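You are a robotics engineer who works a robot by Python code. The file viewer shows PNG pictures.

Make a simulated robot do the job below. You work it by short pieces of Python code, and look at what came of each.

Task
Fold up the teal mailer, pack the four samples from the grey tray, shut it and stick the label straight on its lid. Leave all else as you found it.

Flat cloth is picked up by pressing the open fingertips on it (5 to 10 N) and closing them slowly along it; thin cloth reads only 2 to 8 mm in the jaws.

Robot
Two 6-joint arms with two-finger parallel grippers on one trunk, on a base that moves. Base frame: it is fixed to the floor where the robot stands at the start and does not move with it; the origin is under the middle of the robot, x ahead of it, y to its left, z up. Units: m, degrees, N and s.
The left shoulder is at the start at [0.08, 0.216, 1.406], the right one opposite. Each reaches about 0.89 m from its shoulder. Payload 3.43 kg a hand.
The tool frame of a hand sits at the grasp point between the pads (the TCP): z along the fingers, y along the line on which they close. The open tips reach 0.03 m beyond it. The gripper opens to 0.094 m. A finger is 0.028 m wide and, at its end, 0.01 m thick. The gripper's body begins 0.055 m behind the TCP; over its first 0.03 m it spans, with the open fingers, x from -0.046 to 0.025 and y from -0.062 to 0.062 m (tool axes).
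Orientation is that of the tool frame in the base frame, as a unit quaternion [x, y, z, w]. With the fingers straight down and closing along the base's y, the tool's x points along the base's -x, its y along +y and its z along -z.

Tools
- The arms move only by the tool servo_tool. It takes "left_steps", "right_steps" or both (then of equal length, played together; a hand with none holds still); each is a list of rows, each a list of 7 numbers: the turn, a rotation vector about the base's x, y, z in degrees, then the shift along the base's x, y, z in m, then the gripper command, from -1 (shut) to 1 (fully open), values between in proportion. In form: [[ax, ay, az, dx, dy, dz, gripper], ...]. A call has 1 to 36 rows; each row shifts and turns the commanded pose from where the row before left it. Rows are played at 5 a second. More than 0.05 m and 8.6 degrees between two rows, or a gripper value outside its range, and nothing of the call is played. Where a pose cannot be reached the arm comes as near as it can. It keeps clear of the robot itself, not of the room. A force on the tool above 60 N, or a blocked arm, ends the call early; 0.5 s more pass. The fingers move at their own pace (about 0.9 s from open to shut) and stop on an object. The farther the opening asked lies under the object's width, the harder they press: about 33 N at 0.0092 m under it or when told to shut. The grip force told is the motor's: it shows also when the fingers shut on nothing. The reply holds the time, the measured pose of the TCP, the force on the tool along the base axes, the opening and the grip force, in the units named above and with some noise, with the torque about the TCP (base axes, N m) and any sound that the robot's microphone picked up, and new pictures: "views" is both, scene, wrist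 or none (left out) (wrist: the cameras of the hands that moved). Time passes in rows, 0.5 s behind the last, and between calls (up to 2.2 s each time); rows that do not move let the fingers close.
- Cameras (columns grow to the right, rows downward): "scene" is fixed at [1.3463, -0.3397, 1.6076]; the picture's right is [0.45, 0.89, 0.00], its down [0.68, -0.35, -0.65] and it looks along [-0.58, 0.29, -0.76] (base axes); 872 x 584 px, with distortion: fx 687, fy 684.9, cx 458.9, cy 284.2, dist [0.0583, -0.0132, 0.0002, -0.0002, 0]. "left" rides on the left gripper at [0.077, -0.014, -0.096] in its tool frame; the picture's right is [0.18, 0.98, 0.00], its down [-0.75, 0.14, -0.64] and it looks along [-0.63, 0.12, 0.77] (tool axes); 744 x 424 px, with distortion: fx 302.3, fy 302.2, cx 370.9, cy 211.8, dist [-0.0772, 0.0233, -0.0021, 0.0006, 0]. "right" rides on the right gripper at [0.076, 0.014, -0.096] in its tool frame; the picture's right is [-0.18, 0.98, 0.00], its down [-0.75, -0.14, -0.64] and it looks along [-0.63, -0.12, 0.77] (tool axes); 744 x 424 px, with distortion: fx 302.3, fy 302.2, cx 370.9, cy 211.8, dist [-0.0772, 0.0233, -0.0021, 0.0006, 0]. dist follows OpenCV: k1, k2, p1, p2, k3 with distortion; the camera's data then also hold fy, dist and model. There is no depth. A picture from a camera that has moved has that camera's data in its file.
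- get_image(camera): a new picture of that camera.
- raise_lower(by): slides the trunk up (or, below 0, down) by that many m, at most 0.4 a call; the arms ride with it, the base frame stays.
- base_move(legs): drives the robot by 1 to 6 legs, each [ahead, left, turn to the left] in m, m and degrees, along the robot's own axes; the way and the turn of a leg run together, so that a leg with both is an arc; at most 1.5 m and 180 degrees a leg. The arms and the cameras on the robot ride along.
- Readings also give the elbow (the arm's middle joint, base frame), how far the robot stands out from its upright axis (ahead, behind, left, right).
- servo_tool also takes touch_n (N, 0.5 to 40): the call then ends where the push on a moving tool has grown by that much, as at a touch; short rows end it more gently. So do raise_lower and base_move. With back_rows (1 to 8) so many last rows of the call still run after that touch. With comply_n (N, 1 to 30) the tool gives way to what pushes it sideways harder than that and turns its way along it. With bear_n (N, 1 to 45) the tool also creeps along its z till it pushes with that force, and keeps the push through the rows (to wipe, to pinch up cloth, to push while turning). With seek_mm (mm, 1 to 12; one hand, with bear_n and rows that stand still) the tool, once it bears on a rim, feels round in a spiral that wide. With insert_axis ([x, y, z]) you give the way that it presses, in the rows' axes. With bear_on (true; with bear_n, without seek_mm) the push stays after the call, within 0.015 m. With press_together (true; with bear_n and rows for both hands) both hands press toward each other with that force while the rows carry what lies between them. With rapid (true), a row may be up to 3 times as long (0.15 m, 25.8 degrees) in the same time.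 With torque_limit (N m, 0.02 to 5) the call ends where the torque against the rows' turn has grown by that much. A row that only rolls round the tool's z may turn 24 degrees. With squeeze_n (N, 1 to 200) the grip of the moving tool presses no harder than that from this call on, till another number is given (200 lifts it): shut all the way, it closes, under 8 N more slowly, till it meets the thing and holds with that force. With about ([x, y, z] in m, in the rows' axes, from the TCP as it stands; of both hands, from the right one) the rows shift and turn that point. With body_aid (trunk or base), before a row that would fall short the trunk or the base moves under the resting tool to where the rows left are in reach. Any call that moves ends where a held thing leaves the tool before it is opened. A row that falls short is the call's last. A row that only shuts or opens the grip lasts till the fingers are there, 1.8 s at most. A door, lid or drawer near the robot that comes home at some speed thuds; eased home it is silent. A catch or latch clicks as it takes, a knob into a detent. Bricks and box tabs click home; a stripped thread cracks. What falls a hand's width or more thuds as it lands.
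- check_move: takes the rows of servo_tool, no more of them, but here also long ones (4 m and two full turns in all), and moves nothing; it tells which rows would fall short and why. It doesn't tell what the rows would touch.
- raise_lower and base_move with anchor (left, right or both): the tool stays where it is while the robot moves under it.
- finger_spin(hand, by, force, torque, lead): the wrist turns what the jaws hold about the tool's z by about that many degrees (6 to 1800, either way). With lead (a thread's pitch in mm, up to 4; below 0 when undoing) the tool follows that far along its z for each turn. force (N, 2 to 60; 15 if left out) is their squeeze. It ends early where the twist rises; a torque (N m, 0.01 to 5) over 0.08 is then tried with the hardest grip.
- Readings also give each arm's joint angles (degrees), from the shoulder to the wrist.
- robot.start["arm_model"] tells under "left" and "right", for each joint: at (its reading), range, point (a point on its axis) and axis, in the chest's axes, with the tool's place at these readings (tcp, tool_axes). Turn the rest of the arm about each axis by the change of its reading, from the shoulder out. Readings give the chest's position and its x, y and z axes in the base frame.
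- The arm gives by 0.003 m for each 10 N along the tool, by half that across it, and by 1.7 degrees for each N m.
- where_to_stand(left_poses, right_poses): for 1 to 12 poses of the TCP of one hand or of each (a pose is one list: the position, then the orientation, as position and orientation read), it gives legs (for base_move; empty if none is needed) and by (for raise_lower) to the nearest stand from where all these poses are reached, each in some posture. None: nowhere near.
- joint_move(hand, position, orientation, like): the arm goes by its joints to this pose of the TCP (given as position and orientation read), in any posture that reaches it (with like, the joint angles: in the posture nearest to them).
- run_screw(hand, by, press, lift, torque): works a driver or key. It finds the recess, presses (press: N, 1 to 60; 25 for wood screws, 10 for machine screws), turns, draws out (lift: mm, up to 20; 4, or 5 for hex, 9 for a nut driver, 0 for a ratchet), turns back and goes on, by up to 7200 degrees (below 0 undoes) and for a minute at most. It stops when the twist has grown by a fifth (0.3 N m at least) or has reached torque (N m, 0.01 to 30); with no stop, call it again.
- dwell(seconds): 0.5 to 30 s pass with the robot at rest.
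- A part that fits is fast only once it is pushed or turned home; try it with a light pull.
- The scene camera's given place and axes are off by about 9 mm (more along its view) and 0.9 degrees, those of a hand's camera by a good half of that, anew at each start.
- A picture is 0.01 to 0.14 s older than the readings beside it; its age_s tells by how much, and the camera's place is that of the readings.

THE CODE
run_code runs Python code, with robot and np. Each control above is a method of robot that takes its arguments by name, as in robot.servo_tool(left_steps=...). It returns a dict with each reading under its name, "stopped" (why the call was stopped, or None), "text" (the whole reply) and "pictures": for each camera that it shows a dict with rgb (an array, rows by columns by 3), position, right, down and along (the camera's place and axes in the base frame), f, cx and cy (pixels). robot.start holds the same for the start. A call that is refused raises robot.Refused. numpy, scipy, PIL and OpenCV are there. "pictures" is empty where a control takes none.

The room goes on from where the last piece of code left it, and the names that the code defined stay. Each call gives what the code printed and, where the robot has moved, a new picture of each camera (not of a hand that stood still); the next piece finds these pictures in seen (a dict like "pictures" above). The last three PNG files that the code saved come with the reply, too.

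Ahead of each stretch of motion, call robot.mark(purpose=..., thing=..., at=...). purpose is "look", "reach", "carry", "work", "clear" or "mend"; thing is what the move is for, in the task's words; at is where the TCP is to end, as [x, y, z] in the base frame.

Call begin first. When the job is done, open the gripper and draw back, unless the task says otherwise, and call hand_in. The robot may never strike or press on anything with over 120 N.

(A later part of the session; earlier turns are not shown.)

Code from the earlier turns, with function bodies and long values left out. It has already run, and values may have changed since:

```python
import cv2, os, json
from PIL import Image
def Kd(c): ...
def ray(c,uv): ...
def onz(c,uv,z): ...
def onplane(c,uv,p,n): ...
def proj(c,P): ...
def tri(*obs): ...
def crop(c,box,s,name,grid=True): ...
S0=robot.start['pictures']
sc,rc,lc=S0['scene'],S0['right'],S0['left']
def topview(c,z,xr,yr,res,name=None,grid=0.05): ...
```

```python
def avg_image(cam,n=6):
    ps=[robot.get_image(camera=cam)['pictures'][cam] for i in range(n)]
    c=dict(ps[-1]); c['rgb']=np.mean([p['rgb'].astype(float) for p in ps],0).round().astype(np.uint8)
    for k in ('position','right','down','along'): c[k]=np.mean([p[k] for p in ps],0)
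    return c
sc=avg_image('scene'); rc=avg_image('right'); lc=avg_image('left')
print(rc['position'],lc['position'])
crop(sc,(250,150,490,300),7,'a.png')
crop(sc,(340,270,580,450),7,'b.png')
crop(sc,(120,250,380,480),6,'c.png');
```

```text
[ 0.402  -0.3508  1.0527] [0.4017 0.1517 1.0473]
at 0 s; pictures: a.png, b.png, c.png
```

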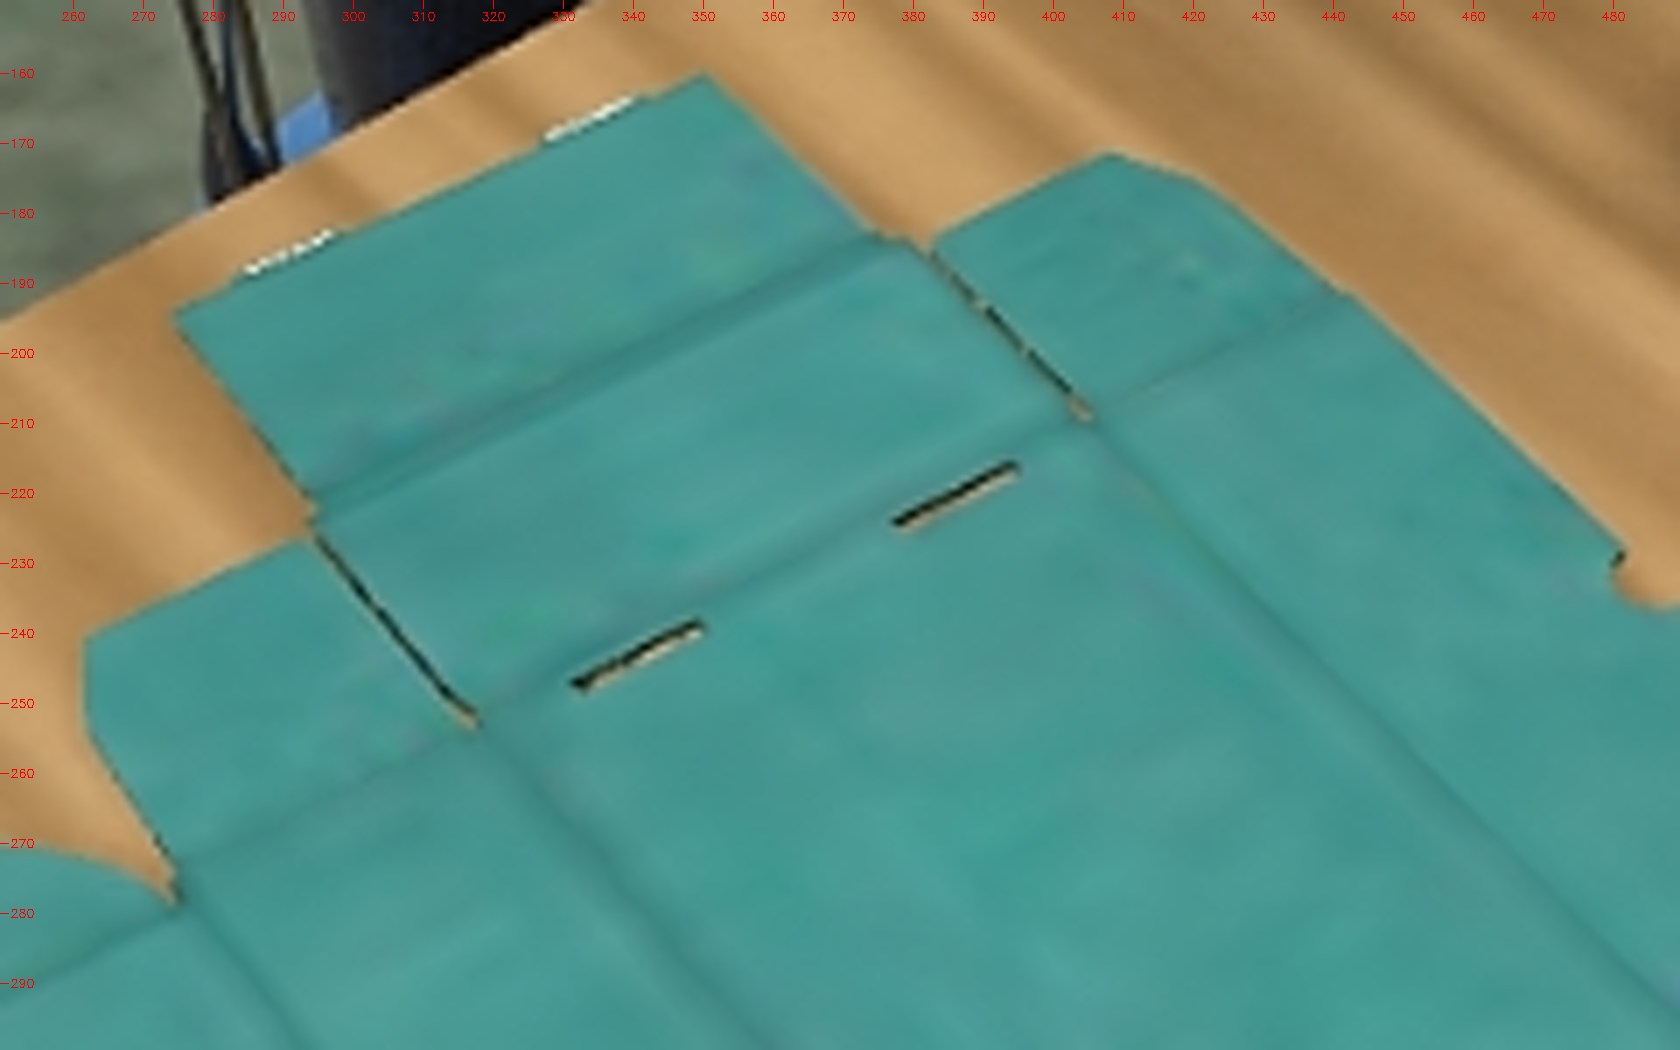

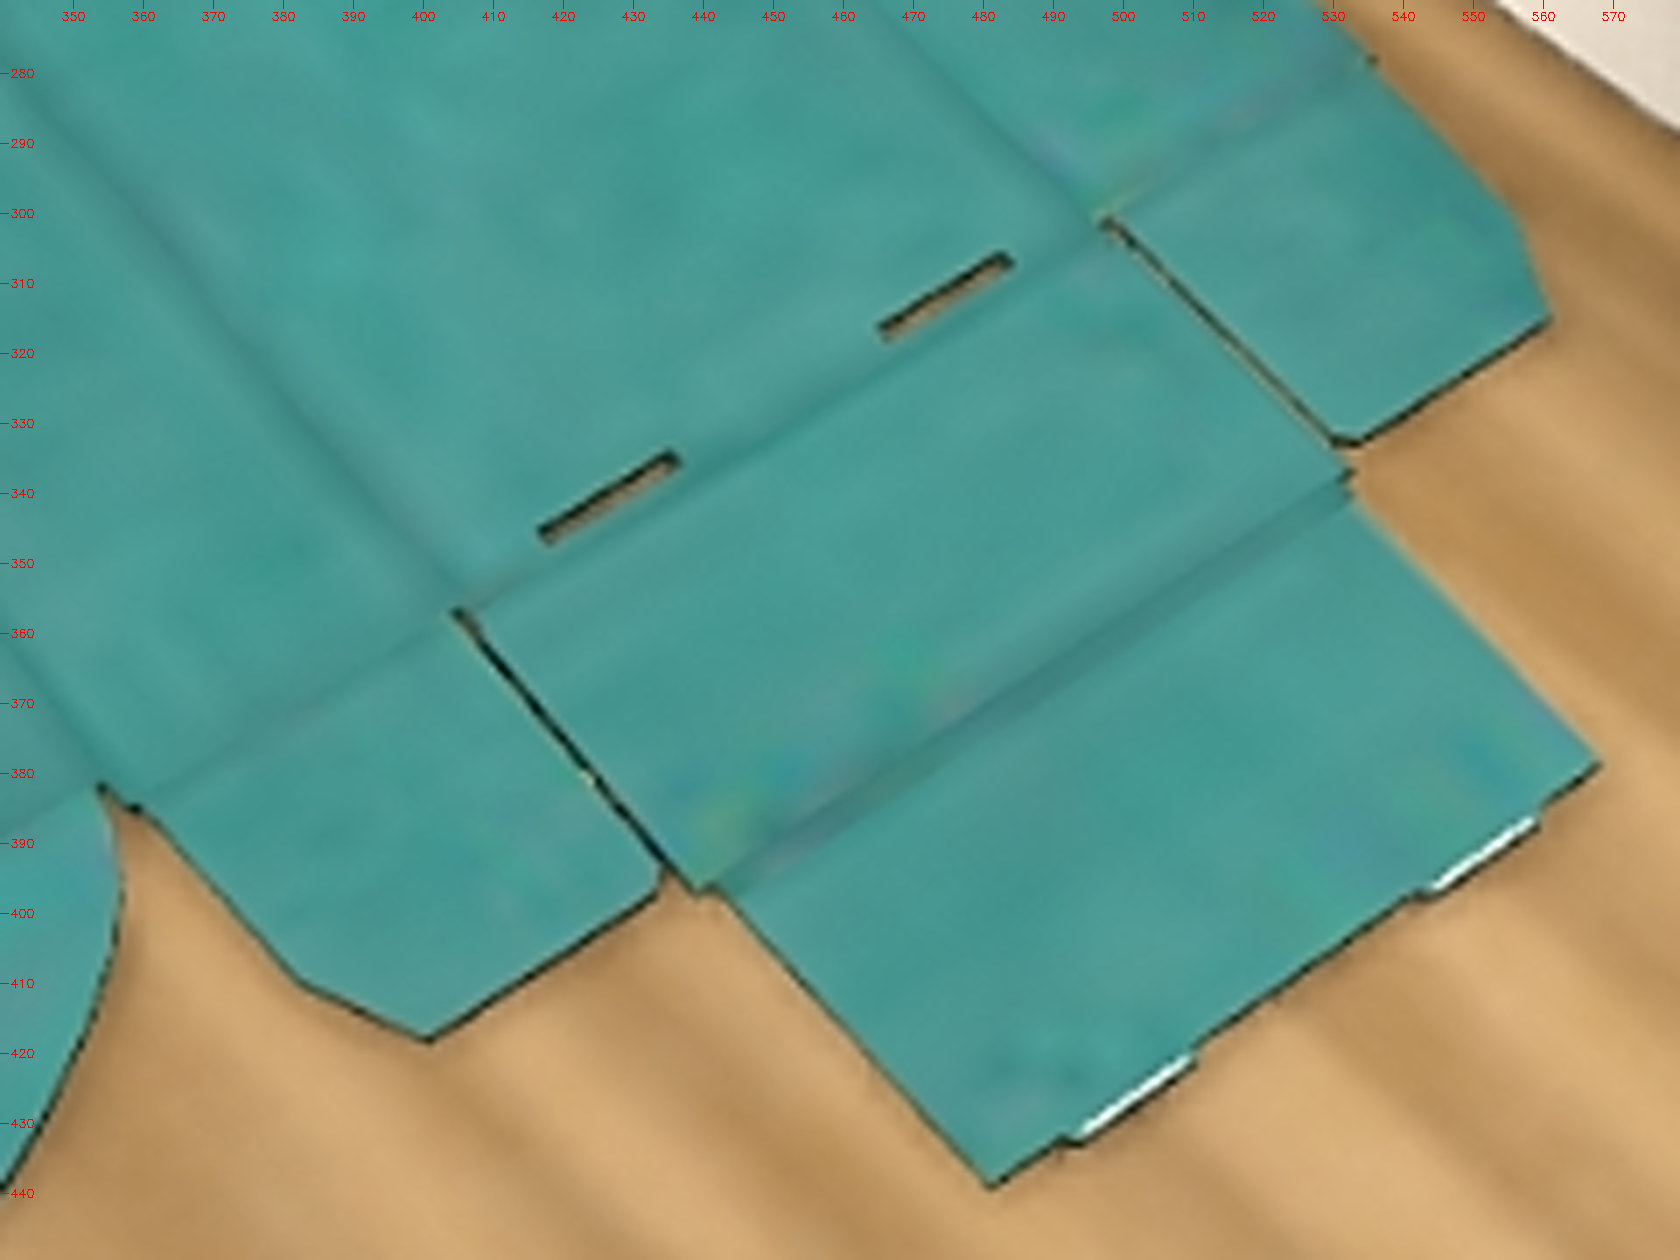

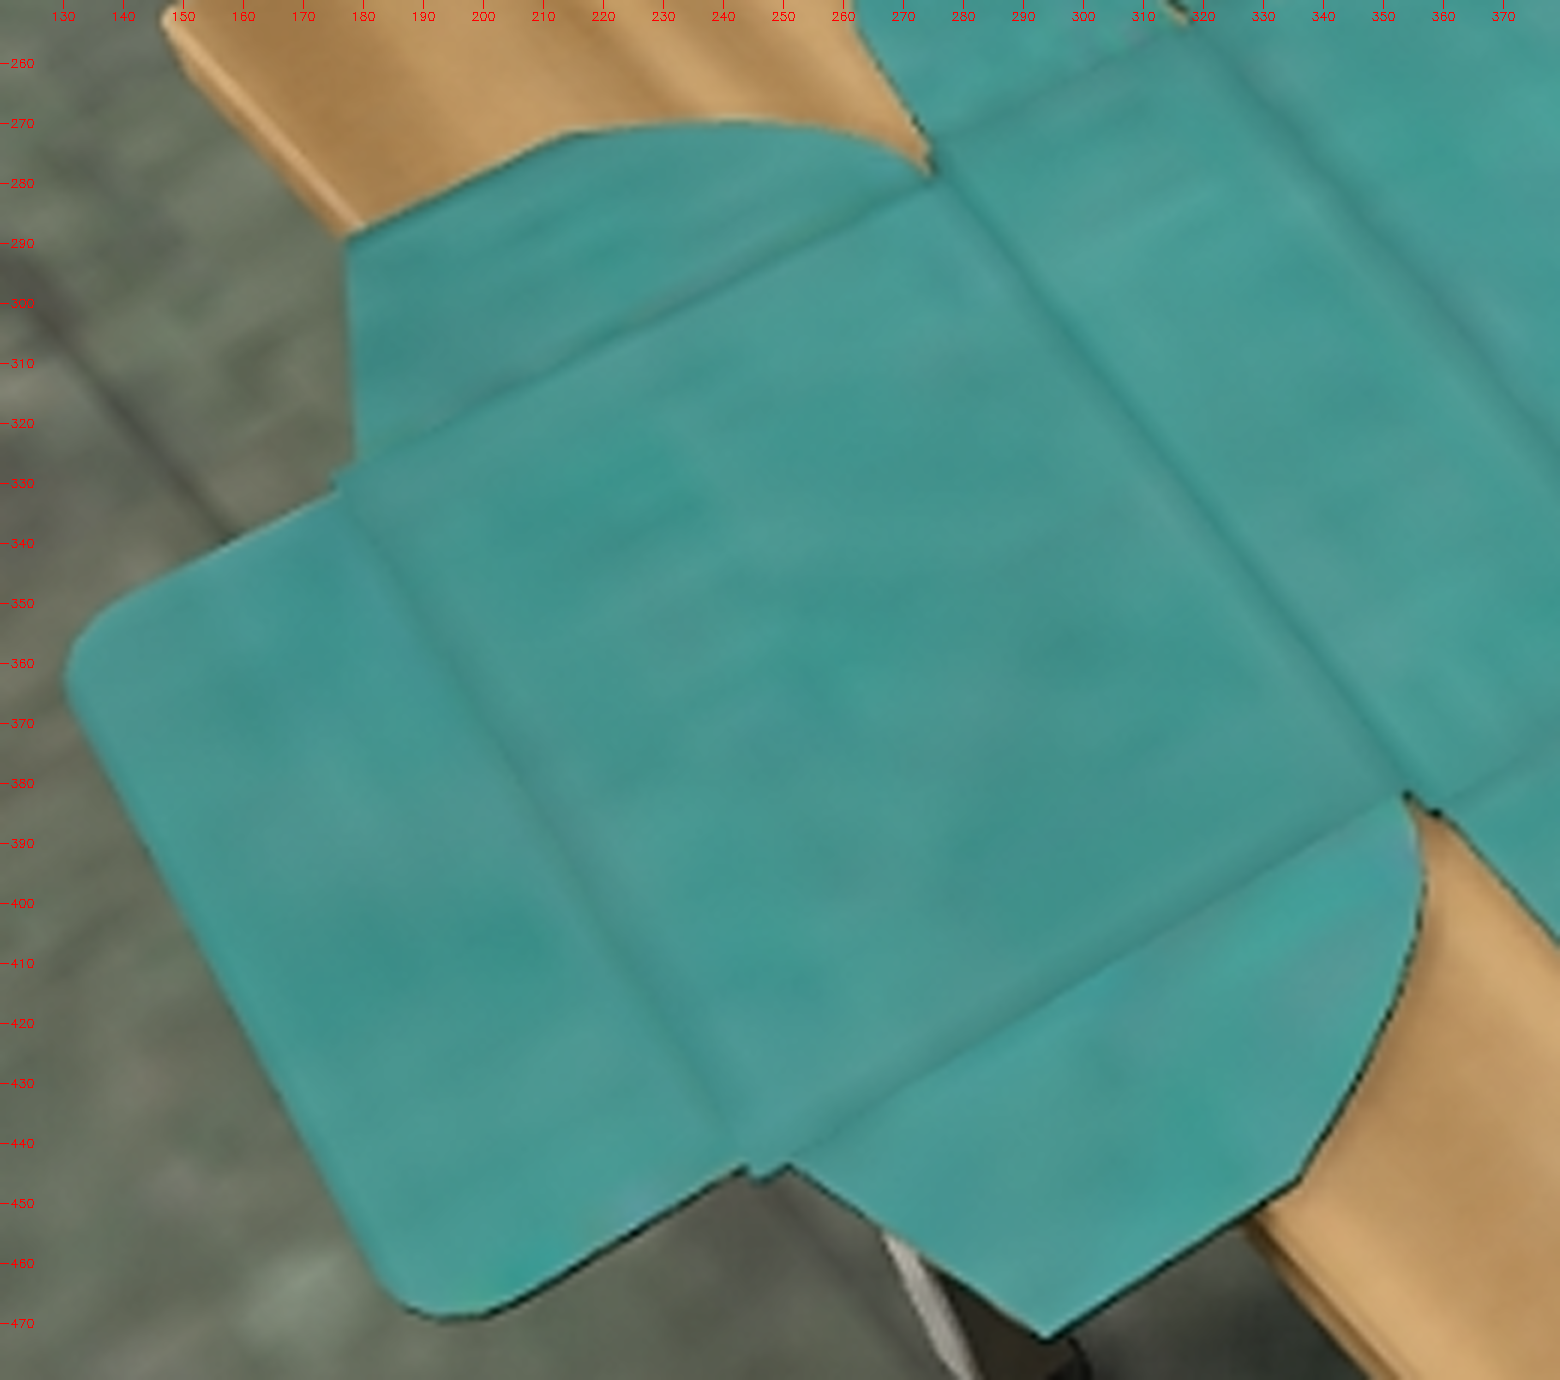

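```python
crop(rc,(500,0,744,200),6,'a.png')
crop(rc,(260,60,744,340),3.6,'b.png')
crop(lc,(0,0,260,330),4.5,'c.png');
```

```text
at 0 s; pictures: a.png, b.png, c.png
```

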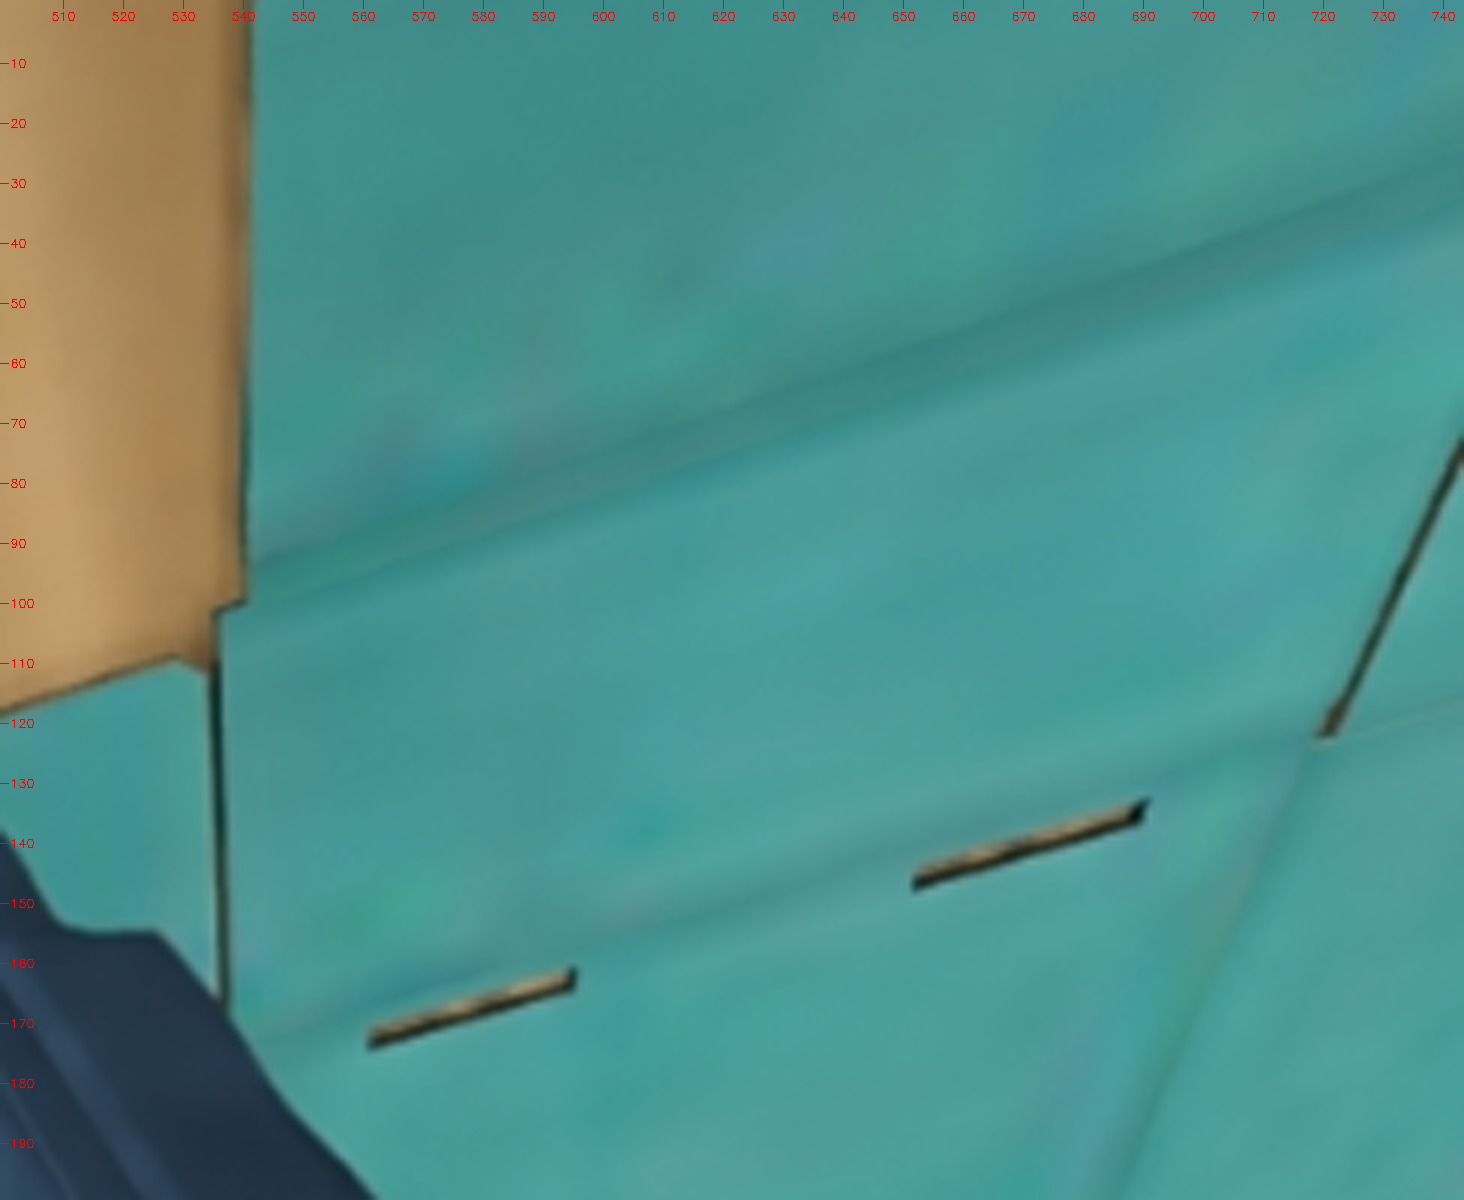

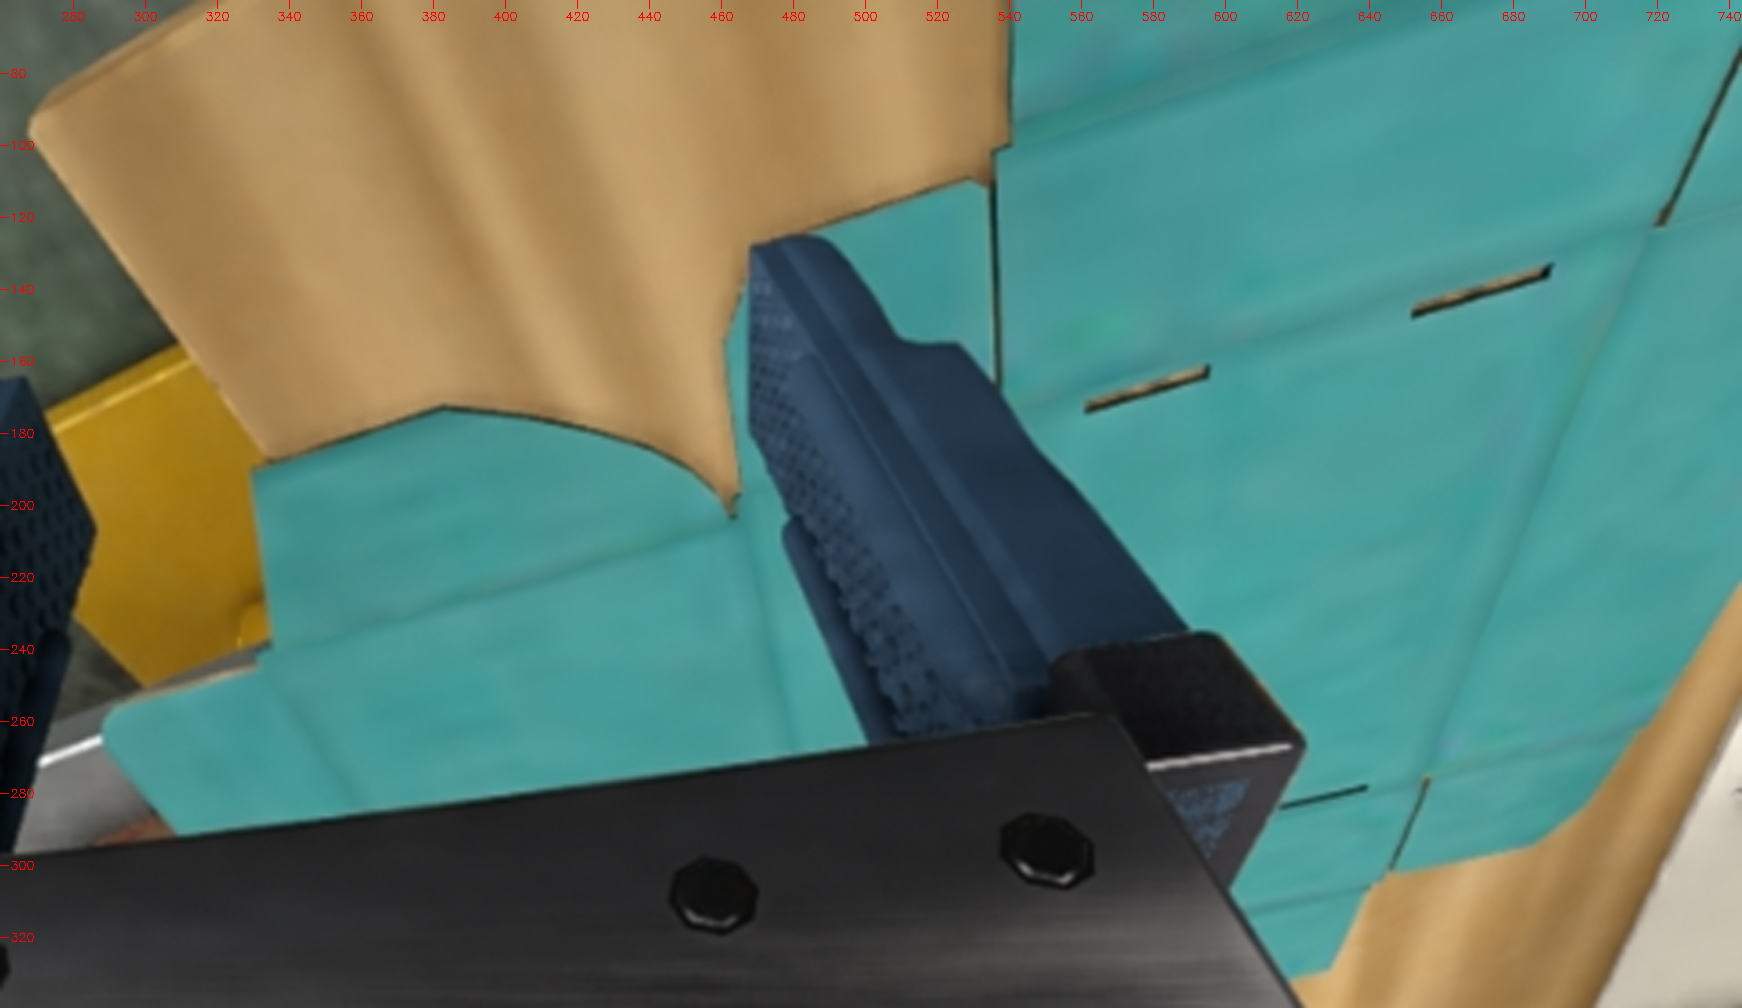

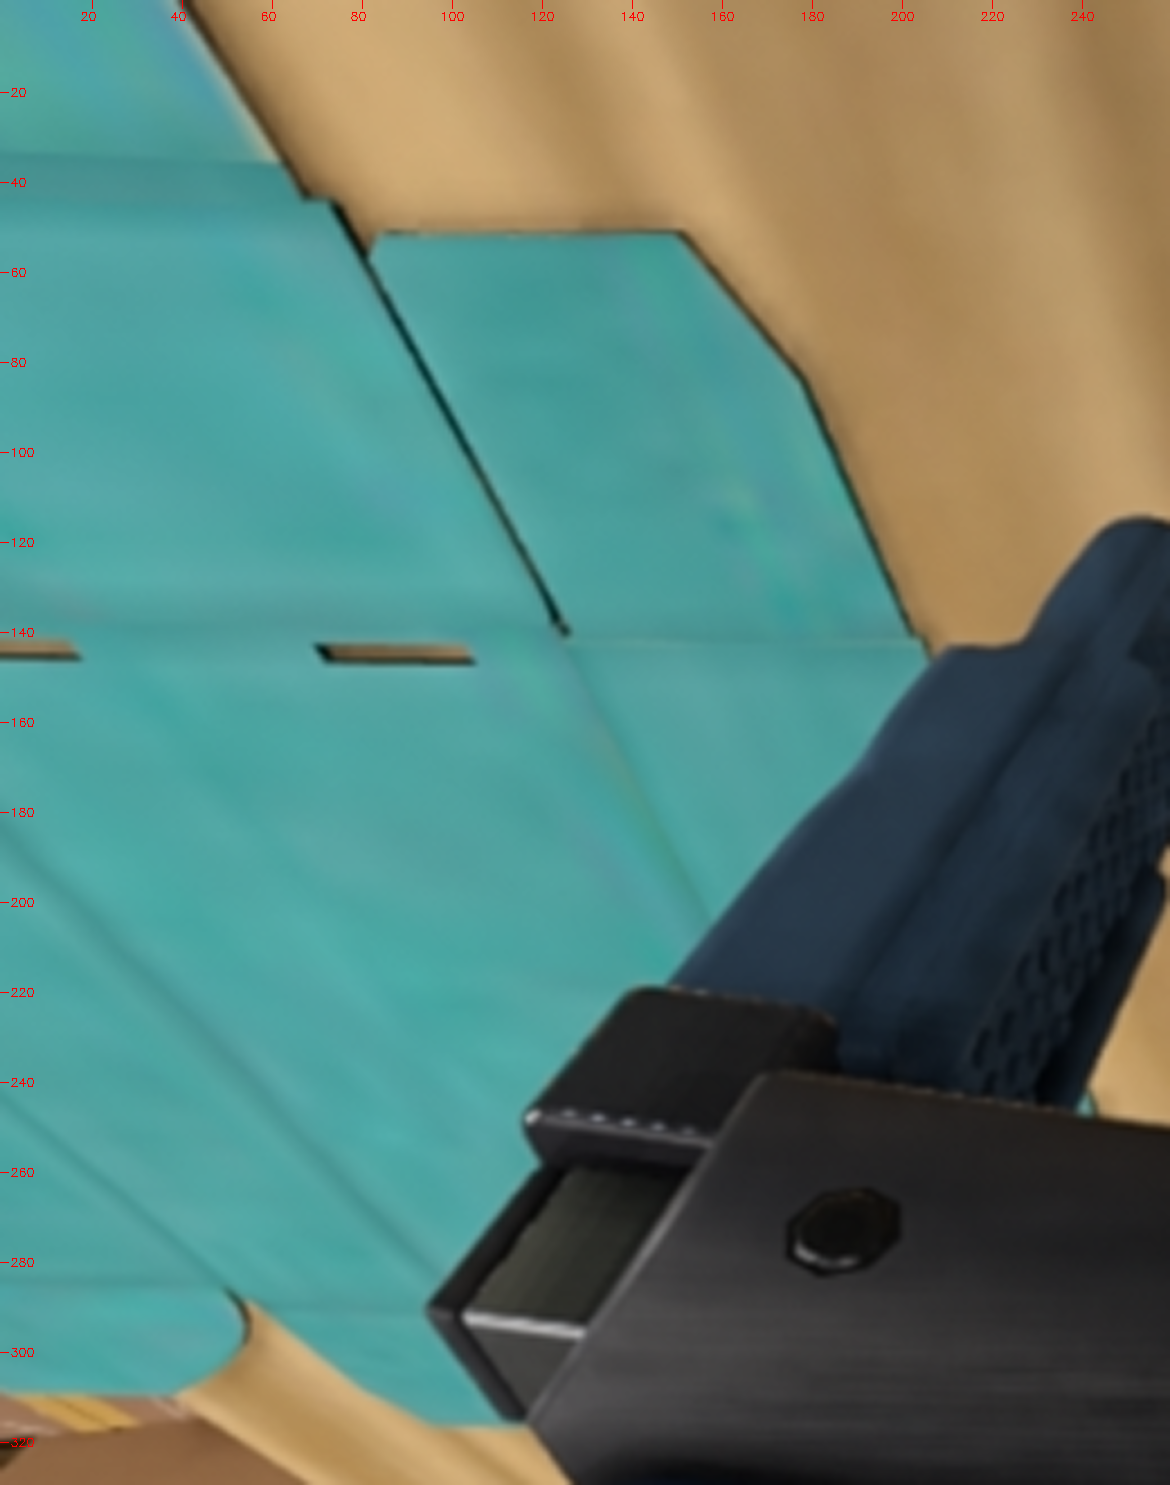

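```python
crop(sc,(90,60,230,205),8,'a.png')
crop(sc,(440,0,550,110),10,'b.png')
a=crop(rc,(170,110,600,310),4,'c.png'); b=crop(lc,(170,100,600,300),4,'c.png')
Image.fromarray(np.vstack([a,b])).save('c.png')
```

```text
at 0 s; pictures: a.png, b.png, c.png
```

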